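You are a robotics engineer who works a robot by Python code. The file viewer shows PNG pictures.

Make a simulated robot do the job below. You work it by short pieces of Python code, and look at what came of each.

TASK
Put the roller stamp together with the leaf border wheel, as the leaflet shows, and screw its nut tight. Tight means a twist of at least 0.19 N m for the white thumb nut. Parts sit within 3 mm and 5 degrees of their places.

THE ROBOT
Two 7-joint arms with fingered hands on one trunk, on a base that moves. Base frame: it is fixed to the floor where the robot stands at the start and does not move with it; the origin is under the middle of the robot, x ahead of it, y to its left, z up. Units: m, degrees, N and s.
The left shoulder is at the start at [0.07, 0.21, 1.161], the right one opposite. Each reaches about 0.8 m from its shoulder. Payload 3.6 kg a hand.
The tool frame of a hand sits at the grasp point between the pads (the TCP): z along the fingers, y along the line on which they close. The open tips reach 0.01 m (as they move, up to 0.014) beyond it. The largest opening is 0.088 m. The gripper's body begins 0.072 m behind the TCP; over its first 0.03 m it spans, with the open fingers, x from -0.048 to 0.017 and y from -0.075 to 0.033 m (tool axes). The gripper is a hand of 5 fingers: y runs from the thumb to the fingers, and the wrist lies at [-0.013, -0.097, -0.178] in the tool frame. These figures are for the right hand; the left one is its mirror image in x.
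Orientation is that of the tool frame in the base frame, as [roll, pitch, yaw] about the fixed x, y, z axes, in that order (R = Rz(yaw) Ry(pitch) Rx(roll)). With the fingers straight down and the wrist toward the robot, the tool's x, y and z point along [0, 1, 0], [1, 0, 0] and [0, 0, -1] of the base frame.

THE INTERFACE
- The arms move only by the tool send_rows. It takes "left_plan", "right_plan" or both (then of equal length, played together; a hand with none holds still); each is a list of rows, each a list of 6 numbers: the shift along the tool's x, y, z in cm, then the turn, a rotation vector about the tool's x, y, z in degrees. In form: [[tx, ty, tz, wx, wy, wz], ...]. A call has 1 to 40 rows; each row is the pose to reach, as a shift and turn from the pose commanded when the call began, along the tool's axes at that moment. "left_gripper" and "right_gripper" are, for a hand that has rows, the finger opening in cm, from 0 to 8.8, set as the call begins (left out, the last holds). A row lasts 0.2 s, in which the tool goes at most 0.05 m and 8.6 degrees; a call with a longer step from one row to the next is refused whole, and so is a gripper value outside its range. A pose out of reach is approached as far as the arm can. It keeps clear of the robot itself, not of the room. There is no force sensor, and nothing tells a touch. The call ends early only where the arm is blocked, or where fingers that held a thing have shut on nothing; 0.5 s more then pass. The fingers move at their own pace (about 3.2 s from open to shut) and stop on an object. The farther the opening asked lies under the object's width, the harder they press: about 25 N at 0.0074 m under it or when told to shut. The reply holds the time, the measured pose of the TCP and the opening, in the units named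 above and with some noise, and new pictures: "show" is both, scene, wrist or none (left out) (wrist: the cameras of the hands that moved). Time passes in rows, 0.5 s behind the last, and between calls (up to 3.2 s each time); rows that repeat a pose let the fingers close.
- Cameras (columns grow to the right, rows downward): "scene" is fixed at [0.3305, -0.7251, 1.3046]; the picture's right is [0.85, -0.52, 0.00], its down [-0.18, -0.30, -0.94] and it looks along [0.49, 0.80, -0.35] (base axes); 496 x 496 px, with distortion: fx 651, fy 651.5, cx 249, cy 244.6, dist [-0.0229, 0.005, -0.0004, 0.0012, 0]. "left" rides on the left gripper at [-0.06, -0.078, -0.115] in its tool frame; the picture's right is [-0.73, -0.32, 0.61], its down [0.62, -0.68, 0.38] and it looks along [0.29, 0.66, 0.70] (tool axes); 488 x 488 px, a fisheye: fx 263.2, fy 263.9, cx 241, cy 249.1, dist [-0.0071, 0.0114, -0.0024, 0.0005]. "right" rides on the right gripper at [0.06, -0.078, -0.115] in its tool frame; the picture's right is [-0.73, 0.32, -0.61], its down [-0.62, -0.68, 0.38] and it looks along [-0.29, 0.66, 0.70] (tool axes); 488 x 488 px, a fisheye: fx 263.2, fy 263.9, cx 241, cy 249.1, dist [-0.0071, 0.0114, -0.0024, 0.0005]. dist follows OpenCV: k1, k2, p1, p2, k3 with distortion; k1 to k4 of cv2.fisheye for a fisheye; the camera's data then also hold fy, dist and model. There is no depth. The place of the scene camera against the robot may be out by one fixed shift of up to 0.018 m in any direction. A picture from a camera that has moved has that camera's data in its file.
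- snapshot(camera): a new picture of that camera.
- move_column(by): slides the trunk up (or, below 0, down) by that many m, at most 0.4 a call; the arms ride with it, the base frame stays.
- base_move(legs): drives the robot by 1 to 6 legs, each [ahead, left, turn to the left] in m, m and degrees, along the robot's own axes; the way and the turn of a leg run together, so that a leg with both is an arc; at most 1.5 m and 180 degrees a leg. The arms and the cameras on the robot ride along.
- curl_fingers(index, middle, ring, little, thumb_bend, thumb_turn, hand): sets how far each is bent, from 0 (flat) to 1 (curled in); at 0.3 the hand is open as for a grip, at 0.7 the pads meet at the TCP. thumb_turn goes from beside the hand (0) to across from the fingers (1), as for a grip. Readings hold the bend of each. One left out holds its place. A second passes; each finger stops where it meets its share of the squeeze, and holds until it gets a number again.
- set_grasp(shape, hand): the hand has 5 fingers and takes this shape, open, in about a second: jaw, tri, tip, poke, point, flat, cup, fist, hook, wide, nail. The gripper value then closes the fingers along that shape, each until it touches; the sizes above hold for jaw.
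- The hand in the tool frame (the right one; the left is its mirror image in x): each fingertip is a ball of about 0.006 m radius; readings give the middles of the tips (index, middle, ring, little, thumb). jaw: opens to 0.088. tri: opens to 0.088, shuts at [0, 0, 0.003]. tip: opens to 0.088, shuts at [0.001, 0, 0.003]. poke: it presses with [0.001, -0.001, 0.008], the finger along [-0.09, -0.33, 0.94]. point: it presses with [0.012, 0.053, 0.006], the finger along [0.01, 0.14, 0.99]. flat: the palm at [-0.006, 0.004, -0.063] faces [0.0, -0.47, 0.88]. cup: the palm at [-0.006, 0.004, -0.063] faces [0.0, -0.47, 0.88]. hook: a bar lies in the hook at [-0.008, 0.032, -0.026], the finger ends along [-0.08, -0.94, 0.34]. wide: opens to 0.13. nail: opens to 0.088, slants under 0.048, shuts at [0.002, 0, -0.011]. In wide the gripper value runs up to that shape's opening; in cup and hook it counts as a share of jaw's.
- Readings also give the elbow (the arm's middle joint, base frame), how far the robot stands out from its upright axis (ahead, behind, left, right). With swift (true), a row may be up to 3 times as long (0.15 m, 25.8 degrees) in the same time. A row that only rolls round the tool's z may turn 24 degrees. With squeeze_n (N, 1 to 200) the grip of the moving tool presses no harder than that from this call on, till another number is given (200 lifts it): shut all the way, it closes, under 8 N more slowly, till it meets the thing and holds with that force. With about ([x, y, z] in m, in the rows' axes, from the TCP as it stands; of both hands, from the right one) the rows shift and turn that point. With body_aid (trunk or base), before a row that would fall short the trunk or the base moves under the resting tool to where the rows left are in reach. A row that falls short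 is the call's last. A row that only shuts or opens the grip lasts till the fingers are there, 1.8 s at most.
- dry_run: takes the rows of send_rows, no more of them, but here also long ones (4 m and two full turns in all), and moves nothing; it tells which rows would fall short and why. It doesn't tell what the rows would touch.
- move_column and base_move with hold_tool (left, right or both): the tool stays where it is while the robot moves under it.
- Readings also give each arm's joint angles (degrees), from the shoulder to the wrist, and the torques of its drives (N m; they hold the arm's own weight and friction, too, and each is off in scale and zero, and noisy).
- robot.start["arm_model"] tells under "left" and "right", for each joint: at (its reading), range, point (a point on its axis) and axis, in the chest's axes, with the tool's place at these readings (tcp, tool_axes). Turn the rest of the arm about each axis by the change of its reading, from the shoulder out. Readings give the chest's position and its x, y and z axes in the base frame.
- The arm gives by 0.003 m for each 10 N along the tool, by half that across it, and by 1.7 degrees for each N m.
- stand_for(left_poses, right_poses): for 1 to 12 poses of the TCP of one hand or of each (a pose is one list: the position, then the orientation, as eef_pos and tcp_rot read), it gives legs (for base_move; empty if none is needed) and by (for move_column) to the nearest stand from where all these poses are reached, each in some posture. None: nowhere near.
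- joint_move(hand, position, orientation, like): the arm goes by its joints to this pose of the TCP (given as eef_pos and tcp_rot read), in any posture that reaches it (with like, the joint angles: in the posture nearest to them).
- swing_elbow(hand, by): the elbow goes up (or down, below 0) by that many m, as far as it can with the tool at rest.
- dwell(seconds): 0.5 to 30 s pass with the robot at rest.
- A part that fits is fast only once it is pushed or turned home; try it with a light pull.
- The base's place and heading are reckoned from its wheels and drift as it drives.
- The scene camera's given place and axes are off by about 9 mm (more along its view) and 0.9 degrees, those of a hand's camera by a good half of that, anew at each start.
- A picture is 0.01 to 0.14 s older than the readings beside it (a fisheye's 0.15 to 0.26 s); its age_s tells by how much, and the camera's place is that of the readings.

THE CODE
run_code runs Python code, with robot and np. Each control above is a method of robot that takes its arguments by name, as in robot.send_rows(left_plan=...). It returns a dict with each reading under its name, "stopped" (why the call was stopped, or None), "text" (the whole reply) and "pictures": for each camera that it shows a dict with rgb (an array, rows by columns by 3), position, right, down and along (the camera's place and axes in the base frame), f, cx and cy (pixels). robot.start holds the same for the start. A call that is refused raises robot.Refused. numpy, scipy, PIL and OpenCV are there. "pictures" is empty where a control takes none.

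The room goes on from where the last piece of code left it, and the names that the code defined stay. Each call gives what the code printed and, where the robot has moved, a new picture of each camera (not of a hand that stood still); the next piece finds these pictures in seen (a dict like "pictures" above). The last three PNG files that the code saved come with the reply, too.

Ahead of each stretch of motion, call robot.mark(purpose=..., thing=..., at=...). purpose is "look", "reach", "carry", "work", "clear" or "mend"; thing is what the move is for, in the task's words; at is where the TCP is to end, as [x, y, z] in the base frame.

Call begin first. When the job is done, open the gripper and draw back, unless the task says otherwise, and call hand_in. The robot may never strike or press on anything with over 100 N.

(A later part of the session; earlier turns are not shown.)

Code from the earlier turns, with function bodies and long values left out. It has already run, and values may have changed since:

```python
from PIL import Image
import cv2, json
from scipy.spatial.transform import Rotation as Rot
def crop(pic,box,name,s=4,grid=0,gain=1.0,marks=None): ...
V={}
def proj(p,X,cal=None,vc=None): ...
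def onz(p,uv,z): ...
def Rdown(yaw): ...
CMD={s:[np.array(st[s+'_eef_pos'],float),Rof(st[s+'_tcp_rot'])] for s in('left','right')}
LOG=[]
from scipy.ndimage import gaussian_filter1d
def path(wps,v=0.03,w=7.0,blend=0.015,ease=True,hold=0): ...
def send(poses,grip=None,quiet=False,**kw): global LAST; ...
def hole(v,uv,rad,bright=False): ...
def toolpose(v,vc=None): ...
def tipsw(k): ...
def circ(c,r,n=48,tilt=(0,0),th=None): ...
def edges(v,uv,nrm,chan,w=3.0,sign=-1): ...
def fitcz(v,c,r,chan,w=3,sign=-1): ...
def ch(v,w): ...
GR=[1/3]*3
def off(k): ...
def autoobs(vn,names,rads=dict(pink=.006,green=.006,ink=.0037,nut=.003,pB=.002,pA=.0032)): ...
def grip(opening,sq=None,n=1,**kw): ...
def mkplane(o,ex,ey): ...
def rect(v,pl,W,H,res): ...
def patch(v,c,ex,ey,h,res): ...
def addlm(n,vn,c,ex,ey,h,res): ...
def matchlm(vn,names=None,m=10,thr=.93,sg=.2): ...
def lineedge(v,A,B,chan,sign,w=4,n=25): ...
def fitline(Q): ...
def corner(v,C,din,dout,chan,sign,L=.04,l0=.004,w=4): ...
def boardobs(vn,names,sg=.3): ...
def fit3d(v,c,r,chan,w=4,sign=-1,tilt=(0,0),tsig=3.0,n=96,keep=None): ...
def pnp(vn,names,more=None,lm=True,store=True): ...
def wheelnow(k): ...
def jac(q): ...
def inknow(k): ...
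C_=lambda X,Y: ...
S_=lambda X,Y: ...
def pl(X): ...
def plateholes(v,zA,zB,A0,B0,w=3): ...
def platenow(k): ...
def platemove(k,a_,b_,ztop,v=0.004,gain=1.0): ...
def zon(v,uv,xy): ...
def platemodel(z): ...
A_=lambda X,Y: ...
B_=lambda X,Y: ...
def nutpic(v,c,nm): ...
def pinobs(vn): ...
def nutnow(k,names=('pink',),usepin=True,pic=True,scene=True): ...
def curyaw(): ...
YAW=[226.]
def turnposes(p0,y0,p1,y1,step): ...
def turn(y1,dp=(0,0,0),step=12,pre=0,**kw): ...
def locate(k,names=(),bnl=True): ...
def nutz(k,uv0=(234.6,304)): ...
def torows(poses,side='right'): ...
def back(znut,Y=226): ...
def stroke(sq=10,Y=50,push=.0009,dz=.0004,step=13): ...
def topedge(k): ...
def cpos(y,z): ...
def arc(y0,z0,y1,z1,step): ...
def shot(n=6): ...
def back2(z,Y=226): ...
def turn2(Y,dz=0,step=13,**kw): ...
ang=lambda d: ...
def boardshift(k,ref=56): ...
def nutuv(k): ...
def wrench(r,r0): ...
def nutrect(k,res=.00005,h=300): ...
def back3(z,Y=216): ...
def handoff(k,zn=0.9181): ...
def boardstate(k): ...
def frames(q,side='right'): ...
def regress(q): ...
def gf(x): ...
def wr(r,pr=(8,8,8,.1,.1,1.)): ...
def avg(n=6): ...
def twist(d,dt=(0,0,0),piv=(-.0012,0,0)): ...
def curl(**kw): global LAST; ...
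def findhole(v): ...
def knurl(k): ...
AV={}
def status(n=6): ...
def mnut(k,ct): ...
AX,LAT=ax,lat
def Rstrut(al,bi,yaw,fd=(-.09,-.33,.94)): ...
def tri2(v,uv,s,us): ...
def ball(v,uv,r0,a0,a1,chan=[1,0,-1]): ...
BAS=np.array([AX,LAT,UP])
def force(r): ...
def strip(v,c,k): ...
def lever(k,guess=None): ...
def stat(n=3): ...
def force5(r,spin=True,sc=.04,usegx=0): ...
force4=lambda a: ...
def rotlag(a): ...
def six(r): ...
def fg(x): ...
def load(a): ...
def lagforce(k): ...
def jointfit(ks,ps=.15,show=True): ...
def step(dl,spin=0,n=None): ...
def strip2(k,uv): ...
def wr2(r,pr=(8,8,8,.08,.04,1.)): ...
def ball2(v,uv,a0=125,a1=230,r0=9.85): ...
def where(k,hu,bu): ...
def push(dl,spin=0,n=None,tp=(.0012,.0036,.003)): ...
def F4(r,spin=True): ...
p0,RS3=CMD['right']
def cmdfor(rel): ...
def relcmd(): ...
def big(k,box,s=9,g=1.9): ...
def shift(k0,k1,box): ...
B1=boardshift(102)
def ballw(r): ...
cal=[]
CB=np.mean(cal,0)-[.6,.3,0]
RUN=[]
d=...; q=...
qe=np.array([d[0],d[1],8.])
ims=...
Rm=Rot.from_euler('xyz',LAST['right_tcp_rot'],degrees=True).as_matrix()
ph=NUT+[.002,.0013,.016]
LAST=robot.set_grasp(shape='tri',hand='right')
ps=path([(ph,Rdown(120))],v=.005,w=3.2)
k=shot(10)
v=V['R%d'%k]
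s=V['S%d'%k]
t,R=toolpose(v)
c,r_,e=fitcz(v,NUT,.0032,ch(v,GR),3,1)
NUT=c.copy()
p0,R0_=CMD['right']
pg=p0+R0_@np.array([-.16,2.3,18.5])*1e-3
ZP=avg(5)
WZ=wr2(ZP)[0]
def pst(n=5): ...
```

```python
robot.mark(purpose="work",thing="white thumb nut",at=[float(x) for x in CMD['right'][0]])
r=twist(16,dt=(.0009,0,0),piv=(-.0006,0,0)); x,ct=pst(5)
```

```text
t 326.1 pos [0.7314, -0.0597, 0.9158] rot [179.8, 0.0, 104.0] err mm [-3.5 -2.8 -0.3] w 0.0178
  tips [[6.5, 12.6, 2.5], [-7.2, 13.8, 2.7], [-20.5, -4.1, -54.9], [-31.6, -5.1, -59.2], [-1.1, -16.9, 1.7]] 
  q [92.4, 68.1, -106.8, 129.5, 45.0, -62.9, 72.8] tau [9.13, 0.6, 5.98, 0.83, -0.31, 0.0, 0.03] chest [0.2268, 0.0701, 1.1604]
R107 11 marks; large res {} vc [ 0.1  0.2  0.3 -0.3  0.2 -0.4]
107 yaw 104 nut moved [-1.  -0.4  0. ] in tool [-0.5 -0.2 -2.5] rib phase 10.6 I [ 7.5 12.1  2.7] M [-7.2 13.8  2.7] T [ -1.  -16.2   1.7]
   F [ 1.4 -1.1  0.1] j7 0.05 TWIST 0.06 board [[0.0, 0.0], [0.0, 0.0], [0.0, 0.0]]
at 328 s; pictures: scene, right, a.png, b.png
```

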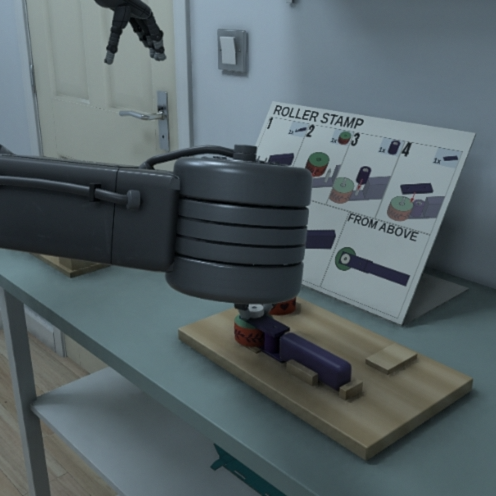

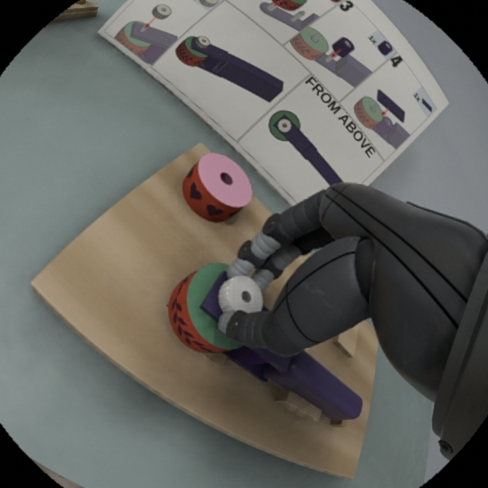

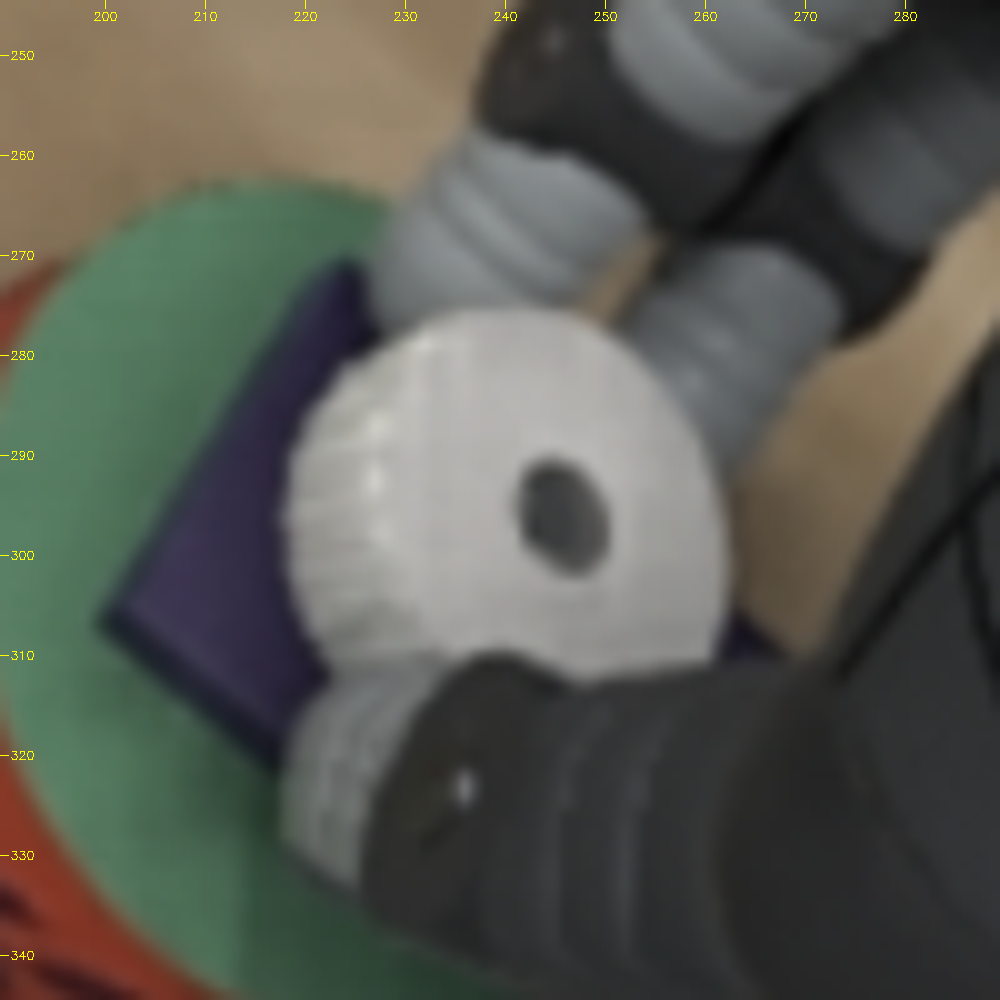

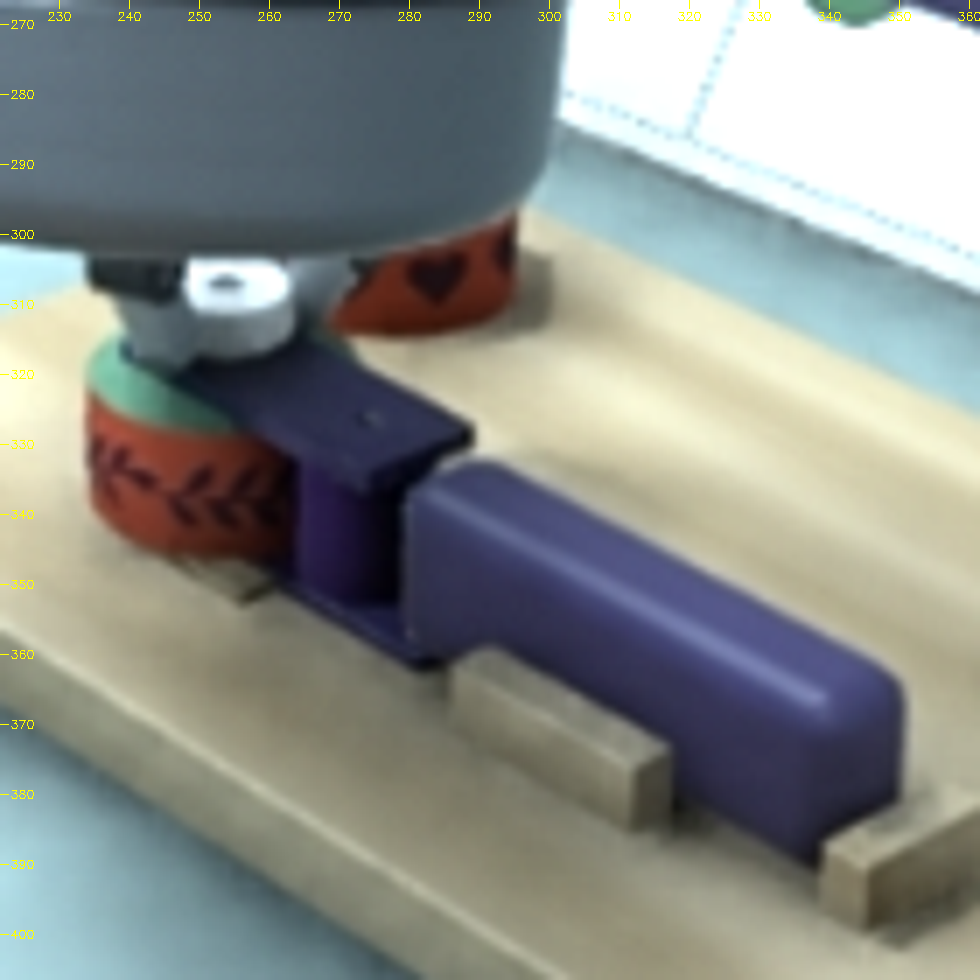

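```python
r=twist(7.5,dt=(-.0006,0,0),piv=(-.0006,0,0)); x,ct=pst(5)
Image.fromarray(np.hstack([big(k_,(212,268,268,322),9,1.15) for k_ in(106,107,108)])).save('c.png')
```

```text
t 329.2 pos [0.7294, -0.0589, 0.9157] rot [-179.9, 0.1, 96.8] err mm [-5.7 -1.5 -0.4] w 0.0155
  tips [[8.0, 10.9, 3.5], [-7.2, 13.8, 2.7], [-20.5, -4.1, -54.9], [-31.6, -5.1, -59.2], [5.0, -15.2, 2.1]] 
  q [91.5, 66.0, -105.8, 129.9, 43.8, -69.0, 80.9] tau [7.81, 1.16, 4.83, 0.63, -0.24, -0.58, -0.02] chest [0.2266, 0.0687, 1.161]
R108 12 marks; large res {} vc [-0.6  0.9  0.  -0.1 -0.   0.1]
108 yaw 96.5 nut moved [ 0.2 -1.   0. ] in tool [-3.2 -0.2 -2.5] rib phase 10.8 I [ 7.8 11.2  3.1] M [-7.2 13.8  2.7] T [  2.7 -15.7   1.8]
   F [-3.8 -0.3  2.4] j7 -0.04 TWIST 0.095 board [[0.0, 0.0], [0.0, 0.0], [0.0, 0.0]]
at 331 s; pictures: scene, right, a.png, b.png, c.png
```

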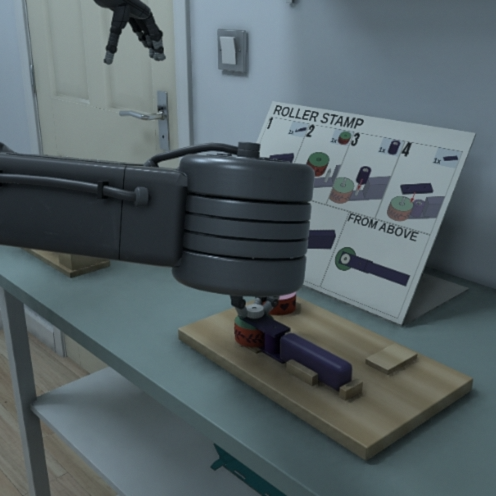

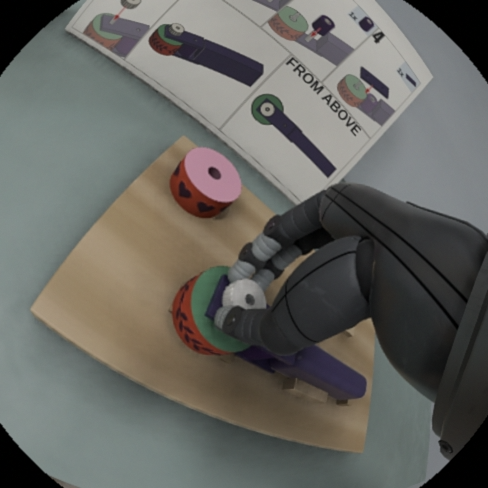

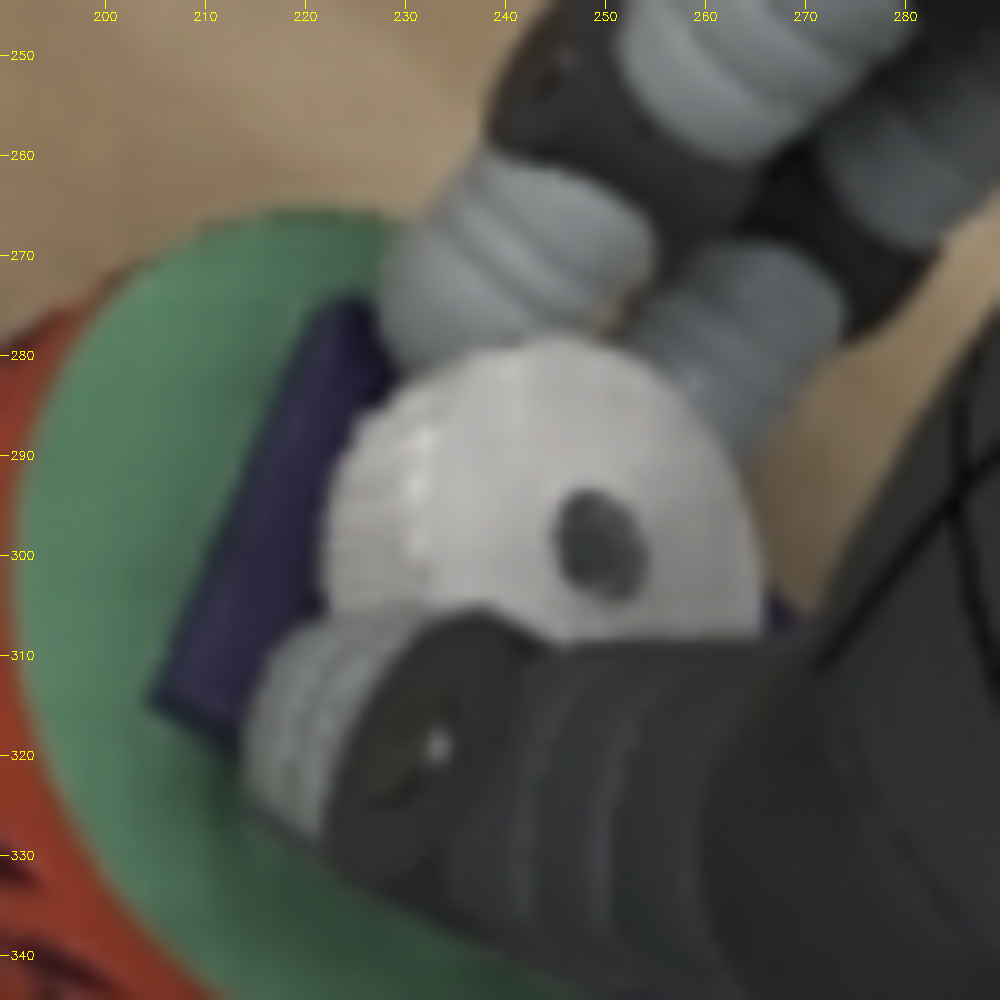

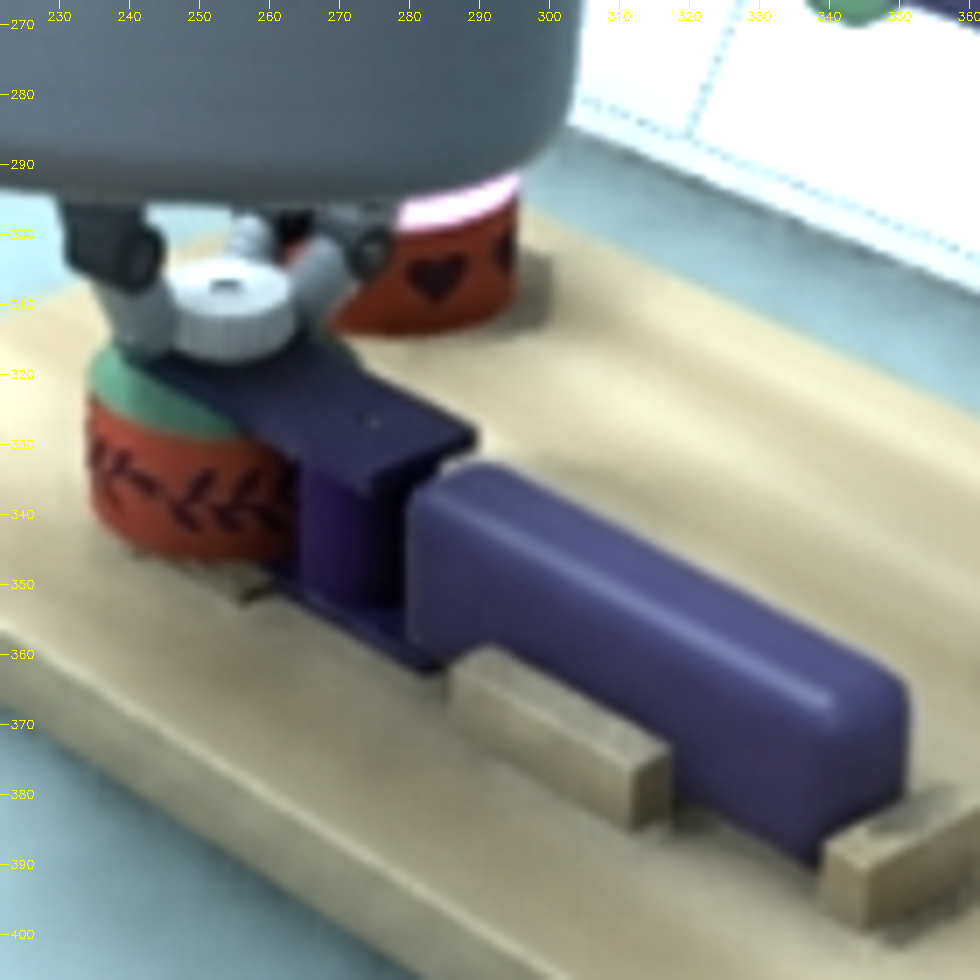

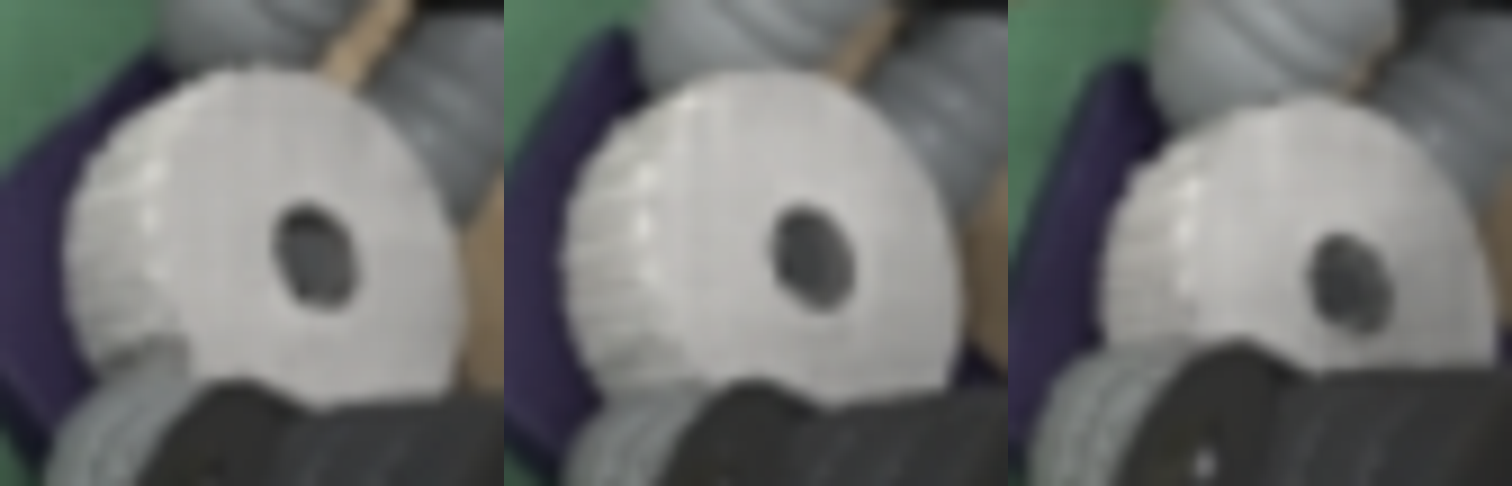

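```python
for i in range(5):
    LAST=robot.dwell(seconds=0.5); ft=np.array(LAST['right_fingertips'])*1e3; x=wr2(LAST)[0]-WZ
    print(LAST['time'],'I',ft[0],'M',ft[1],'T',ft[4],'F',x[:3].round(1),'Mz',x[5].round(3),LAST['right_width'],LAST['right_eef_pos'])
x,ct=pst(2)
for p,R,r in LOG[-2:]: print(r['time'],(wr2(r)[0]-WZ).round(3))
```

```text
331.8 I [ 7.6 11.4  2.9] M [-7.2 13.8  2.7] T [  1.5 -16.1   1.6] F [-4.7  0.3  2.2] Mz -0.014 0.0166 [0.7306, -0.0566, 0.9158]
332.3 I [ 7.6 11.4  2.9] M [-7.2 13.8  2.7] T [  1.3 -15.7   1.9] F [-5.   0.4  1.9] Mz 0.032 0.0166 [0.7305, -0.0565, 0.9158]
332.8 I [ 7.6 11.4  2.9] M [-7.2 13.8  2.7] T [  1.3 -15.7   1.9] F [-5.   0.6  2.4] Mz -0.027 0.0166 [0.7305, -0.0564, 0.9158]
333.3 I [ 7.6 11.4  2.9] M [-7.2 13.8  2.7] T [  0.6 -16.6   2.6] F [-4.9  0.   1.6] Mz -0.03 0.0166 [0.7305, -0.0565, 0.9158]
333.8 I [ 7.6 11.4  2.9] M [-7.2 13.8  2.7] T [  0.6 -16.6   2.6] F [-4.8  0.5  2.5] Mz -0.035 0.0167 [0.7305, -0.0565, 0.9158]
R109 12 marks; large res {} vc [-0.6  0.8 -0.1 -0.1 -0.1  0.1]
109 yaw 96.5 nut moved [ 0.7 -1.2  0. ] in tool [-4.  -0.3 -2.4] rib phase 11.8 I [ 7.6 11.4  2.9] M [-7.2 13.8  2.7] T [  0.6 -16.6   2.6]
   F [-4.9  0.7  2.5] j7 -0.13 TWIST -0.049 board [[0.8, 0.2], [0.2, 0.0], [0.2, 0.0]]
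326.1 [-0.755 -1.773 -1.315  0.014  0.007  0.096]
329.2 [-2.515 -1.602  1.734 -0.022 -0.     0.09 ]
at 334 s; pictures: scene, a.png, b.png
```

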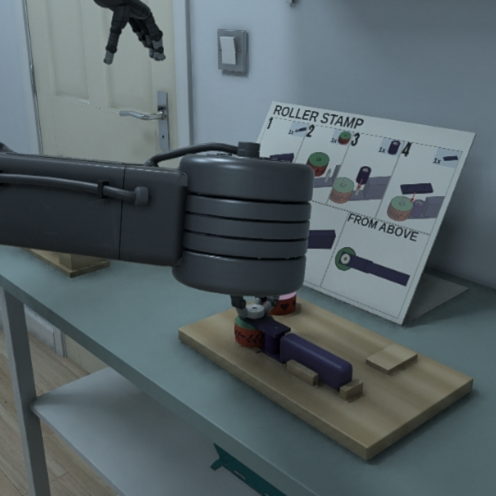

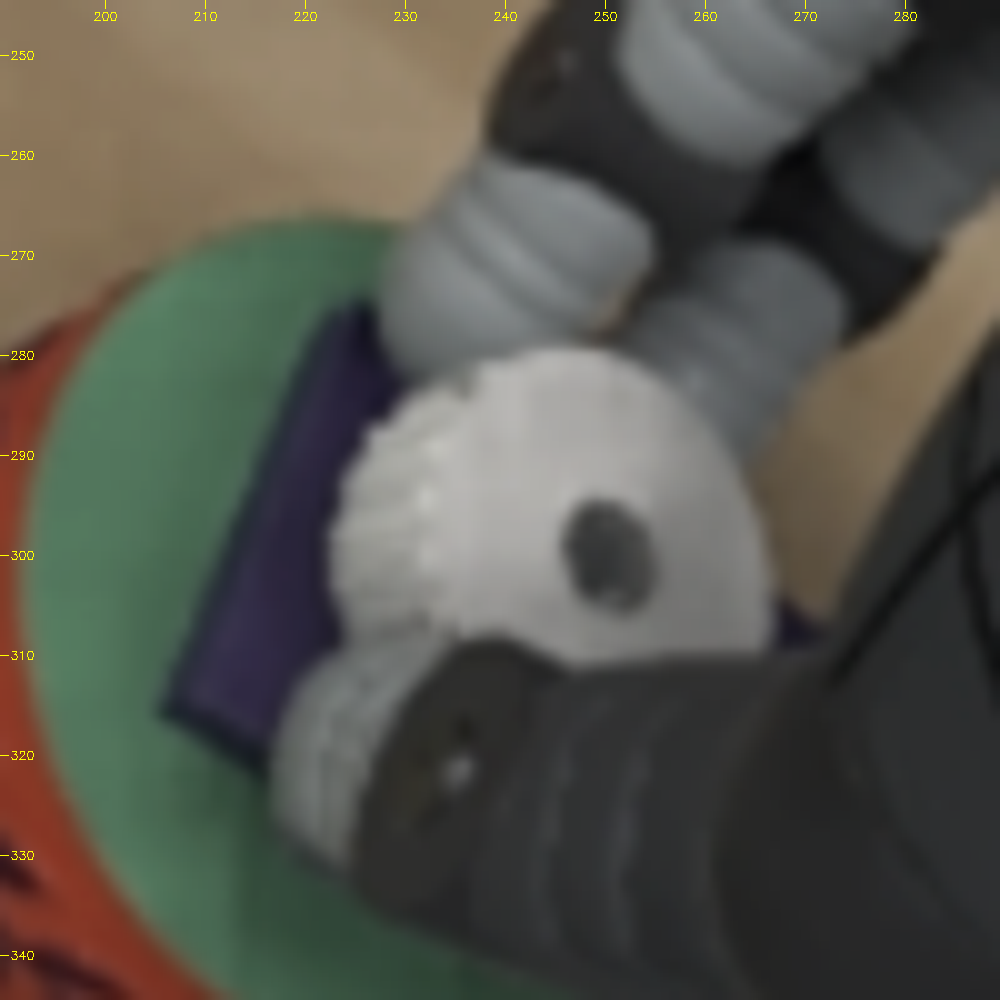

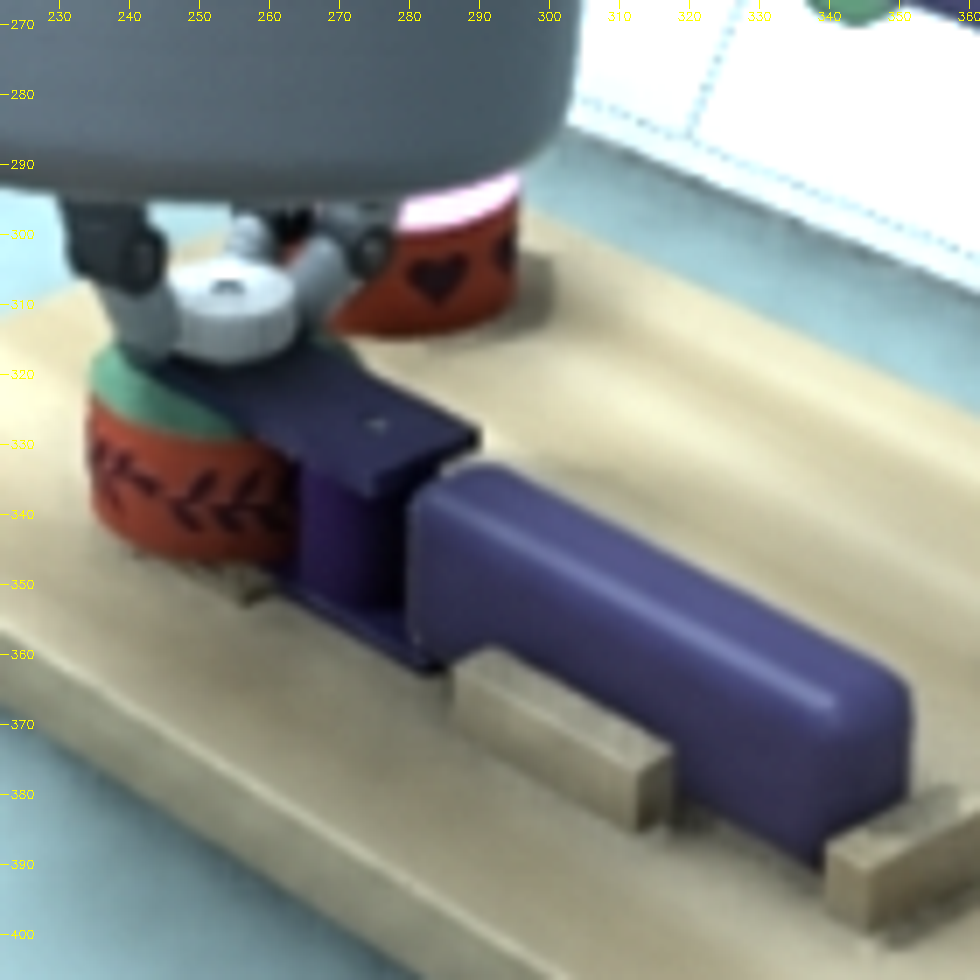

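```python
v=V['R109']; t,R=toolpose(v); c=fitcz(v,onz(v,(250,300),NUT[2]),.0032,ch(v,GR),3,1)[0]; print(c,off(106),off(107))
NUT=c-AX*.0004+LAT*.0004
pg=NUT-Rdown(118)@np.array([-.0001,-.0007,.0003])-np.array([-.0028,-.0019,0.])
robot.mark(purpose="mend",thing="white thumb nut",at=[float(x) for x in pg])
r=grip(3.2,n=1,quiet=True)
YAW[0]=118; r=send(path([(pg,Rdown(118))],v=.002,w=6))
ZP=avg(4); WZ=wr2(ZP)[0]; print('zero',WZ.round(3))
k=shot(8); v=V['R%d'%k]; pnp('R%d'%k,[],store=False); t,R=toolpose(v); c=fitcz(v,NUT,.0032,ch(v,GR),3,1)[0]; print(k,c,'in tool',R.T@(c-t)*1e3,off(k)); NUT=c.copy(); B1=boardshift(k)
crop(v,(190,245,290,345),'a.png',10,10,1.1)
```

```text
[ 0.7306 -0.0613  0.9186] (array([-0.0027, -0.002 , -0.0003]), array([-0.0994,  0.0863, -0.1669])) (array([-0.0037, -0.0021,  0.    ]), array([ 0.0228, -0.1667, -0.0188]))
t 337.3 pos [0.7292, -0.0592, 0.9174] rot [179.9, -0.1, 117.8] err mm [-5.1 -0.7 -1.5] w 0.0315
  tips [[7.2, 23.2, 3.1], [-6.8, 22.0, 3.9], [-21.9, -6.3, -47.6], [-30.6, -6.4, -51.4], [0.6, -23.5, 3.3]] 
  q [94.0, 71.2, -107.8, 127.4, 52.2, -52.5, 54.3] tau [8.89, -0.05, 6.16, 0.48, -0.28, 0.52, -0.02] chest [0.2272, 0.0699, 1.1618]
zero [-0.059 -0.289 -0.128 -0.003  0.004 -0.017]
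R110 14 marks; large res {} vc [-0.6  0.2  0.1  0.1 -0.4  0.2]
110 [ 0.7309 -0.0612  0.9186] in tool [-0.46   -0.94    0.1562] (array([-0.0028, -0.0019, -0.0001]), array([ 0.0702, -0.0957, -0.2346]))
at 339 s; pictures: scene, right, a.png
```

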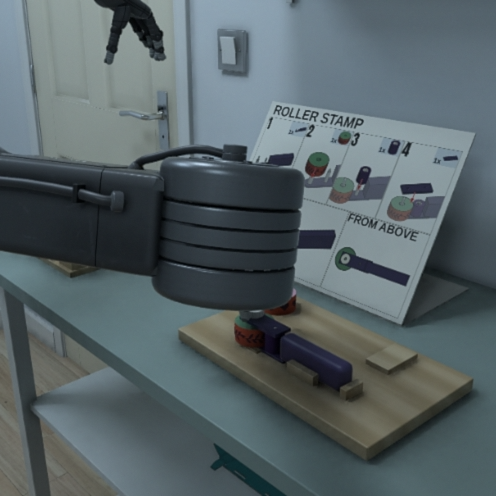

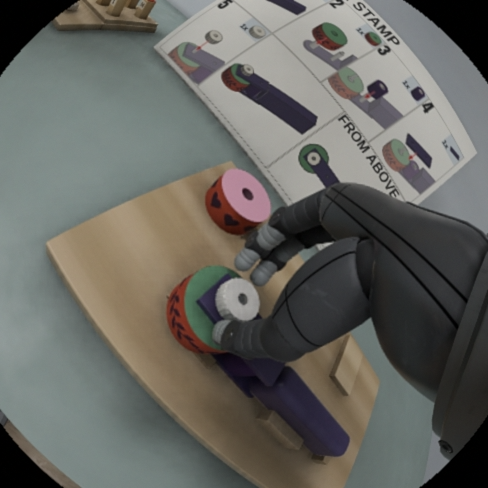

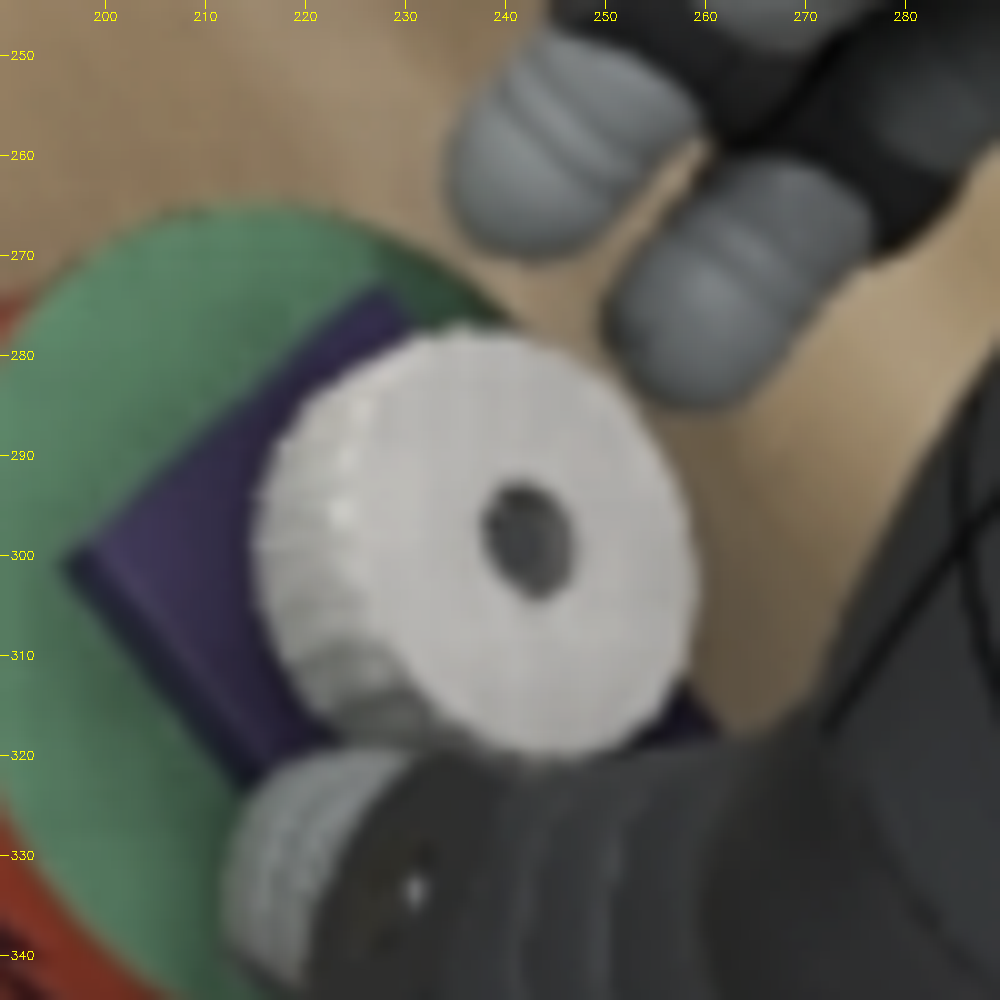

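```python
robot.mark(purpose="work",thing="white thumb nut",at=[float(x) for x in CMD['right'][0]-[0,0,.003]])
p0,R0_=CMD['right']; p0=p0+R0_@np.array([-.0002,0,.0006])
r=send([(p0,R0_)]*5,grip=0,squeeze_n=20)
def line(r,tag=''):
    ft=np.array(r['right_fingertips'])*1e3; x=wr2(r,(15,15,25,.08,.04,1.))[0]-WZ; h=''
    if r['pictures'].get('right'): h=hole(r['pictures']['right'],HH[0],9); HH[0]=h
    print(r['time'],tag,'z',r['right_eef_pos'][2],'w',r['right_width'],'I',ft[0],'M',ft[1],'T',ft[4],'F',x[:3].round(1),'Mz',x[5].round(3),h); return x,ft
HH=[(244,297)]; RUN=[]
for dz in(.5,2.0,3.5,5.0):
    r=send([(p0-[0,0,dz*1e-3],R0_)]*2,quiet=True,show='wrist'); RUN.append(r); x,ft=line(r,dz)
    if r['stopped'] or abs(ft[4][0])>4: break
x,ct=pst(2)
ims=[np.array(Image.fromarray(np.clip(x_['pictures']['right']['rgb'].astype(float)*1.2,0,255).astype(np.uint8)).crop((195,250,280,340)).resize((425,450),Image.BICUBIC)) for x_ in RUN]
Image.fromarray(np.hstack(ims)).save('c.png')
```

```text
t 340.9 pos [0.7301, -0.0601, 0.9181] rot [179.9, 0.1, 117.8] err mm [-4.3 -1.4 -0.2] w 0.0162
  tips [[8.3, 12.7, 2.6], [-8.4, 14.3, 2.8], [-21.2, -4.7, -53.7], [-31.4, -6.6, -58.2], [1.3, -15.7, 2.1]] 
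  q [93.8, 71.4, -107.8, 127.4, 52.1, -52.4, 54.3] tau [8.7, -0.95, 6.25, 0.8, -0.45, 0.56, 0.0] chest [0.2271, 0.0698, 1.1618]
341.4 0.5 z 0.9179 w 0.0162 I [ 8.3 12.7  2.6] M [-8.4 14.3  2.8] T [  1.3 -15.7   2.1] F [0.5 2.4 2.1] Mz 0.017 (243.14, 295.85)
342.2 2.0 z 0.9181 w 0.0163 I [ 8.3 12.7  2.6] M [-6.8 14.4  3.2] T [  1.3 -15.7   2.1] F [1.4 1.5 5.1] Mz 0.005 (243.99, 295.89)
342.7 3.5 z 0.9173 w 0.0166 I [ 8.3 12.7  2.6] M [-6.6 13.5  3.5] T [  0.  -16.1   1.9] F [1.6 1.3 7.9] Mz 0.004 (244.64, 296.33)
343.2 5.0 z 0.9173 w 0.0166 I [ 8.  13.1  1.8] M [-6.6 13.5  3.5] T [  0.  -16.1   1.9] F [ 1.3  0.7 12.3] Mz -0.035 (245.46, 296.38)
R111 14 marks; large res {} vc [ 0.2 -0.4  1.5  0.2 -0.3  0.3]
111 yaw 118 nut moved [-0.7  0.1  0. ] in tool [-0.6 -0.  -2.4] rib phase 12.4 I [ 8.  13.1  1.8] M [-6.6 13.5  3.5] T [  0.  -16.1   1.9]
   F [ 1.2 -0.  11.9] j7 -0.05 TWIST -0.025 board [[0.0, 0.0], [0.0, 0.0], [0.0, 0.0]]
at 344 s; pictures: scene, right, a.png, b.png, c.png
```

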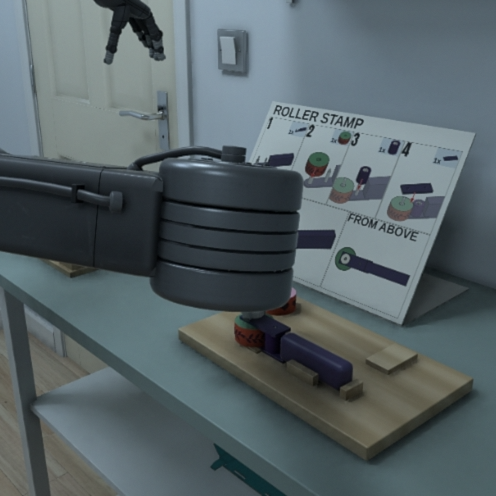

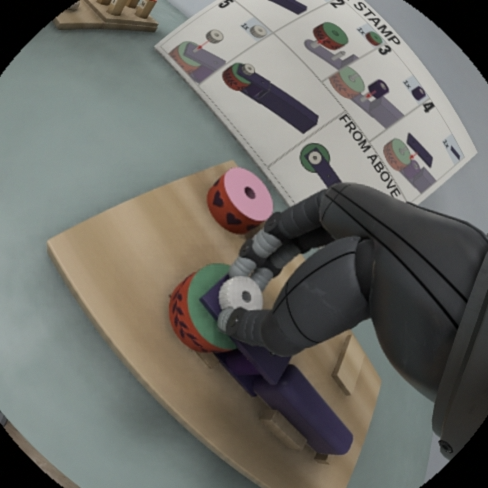

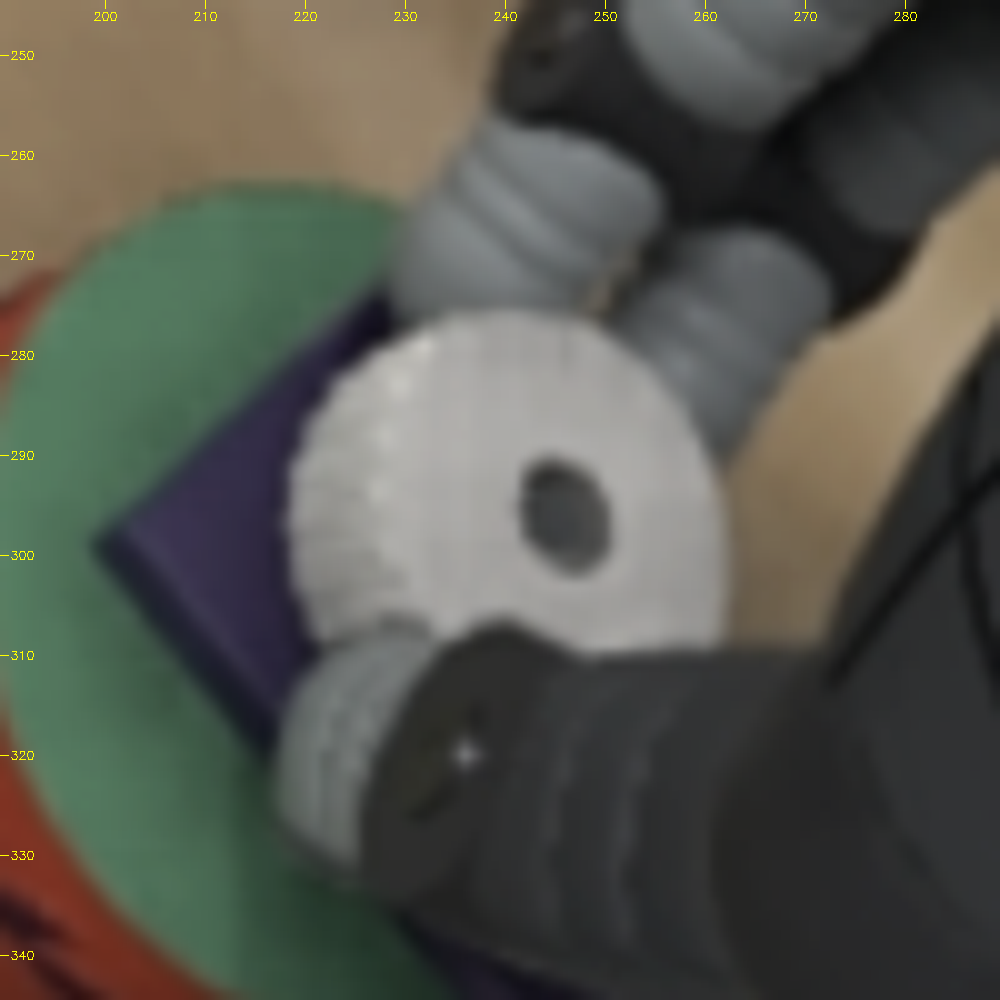

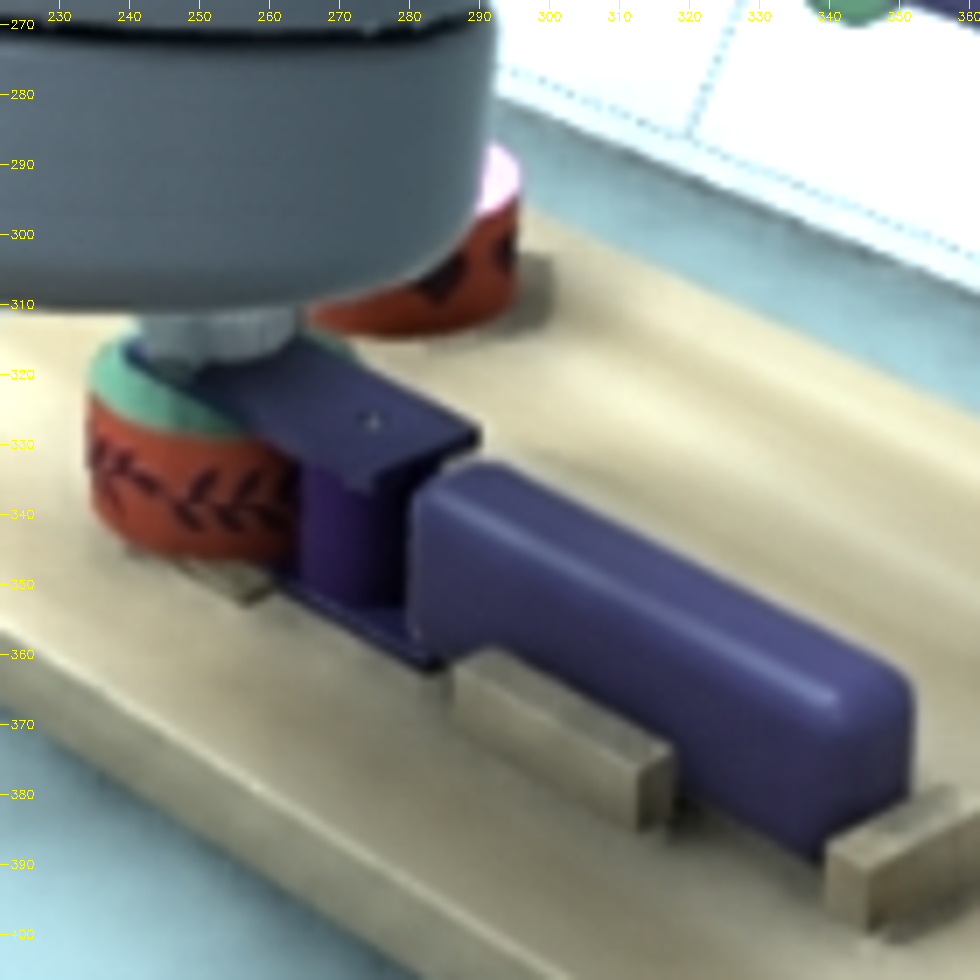

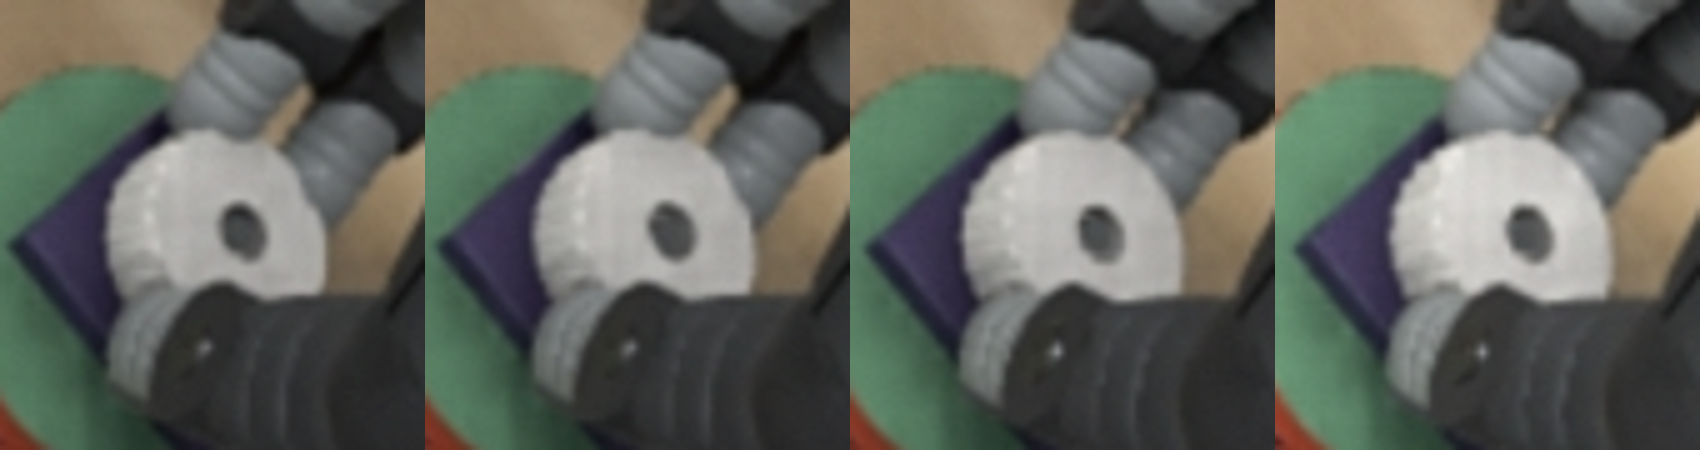

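```python
RUN=[]
for dz in(6.5,8.0,9.5,11.0,12.5):
    r=send([(p0-[0,0,dz*1e-3],R0_)]*2,quiet=True,show='wrist'); RUN.append(r); x,ft=line(r,dz)
    if r['stopped'] or abs(ft[4][0])>4 or r['right_eef_pos'][2]<.9152: break
x,ct=pst(2)
ims=[np.array(Image.fromarray(np.clip(x_['pictures']['right']['rgb'].astype(float)*1.2,0,255).astype(np.uint8)).crop((195,250,280,340)).resize((340,360),Image.BICUBIC)) for x_ in RUN]
Image.fromarray(np.hstack(ims)).save('c.png')
```

```text
344.2 6.5 z 0.9171 w 0.017 I [ 8.  13.1  1.8] M [-6.6 13.5  3.5] T [  0.  -16.1   1.9] F [ 1.1  2.4 13.5] Mz -0.106 (246.04, 296.37)
344.9 8.0 z 0.9159 w 0.0175 I [ 8.  13.1  1.8] M [-6.6 13.5  3.5] T [  0.  -16.1   1.9] F [ 0.8  1.3 16.4] Mz -0.081 (246.74, 296.56)
345.4 9.5 z 0.9155 w 0.0175 I [ 8.7 12.8  1.9] M [-6.6 14.   3. ] T [  0.  -16.1   1.9] F [ 0.9  0.9 18.8] Mz 0.042 (247.24, 296.48)
345.9 11.0 z 0.9149 w 0.0169 I [ 8.7 12.8  1.9] M [-8.8 13.9  2.9] T [  0.  -16.1   1.9] F [ 2.2  3.  21.5] Mz 0.055 (247.87, 296.33)
R112 14 marks; large res {} vc [-0.   0.5  0.6 -0.2 -0.3 -0.3]
112 yaw 118 nut moved [-1.4  1.   0. ] in tool [-0.9 -0.4 -3.8] rib phase 11.4 I [ 8.7 12.8  1.9] M [-8.8 13.9  2.9] T [  0.8 -16.3   2.1]
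   F [ 1.9  1.8 20.7] j7 -0.05 TWIST 0.012 board [[0.0, 0.0], [0.2, 0.2], [0.0, 0.0]]
at 348 s; pictures: scene, a.png, b.png, c.png
```

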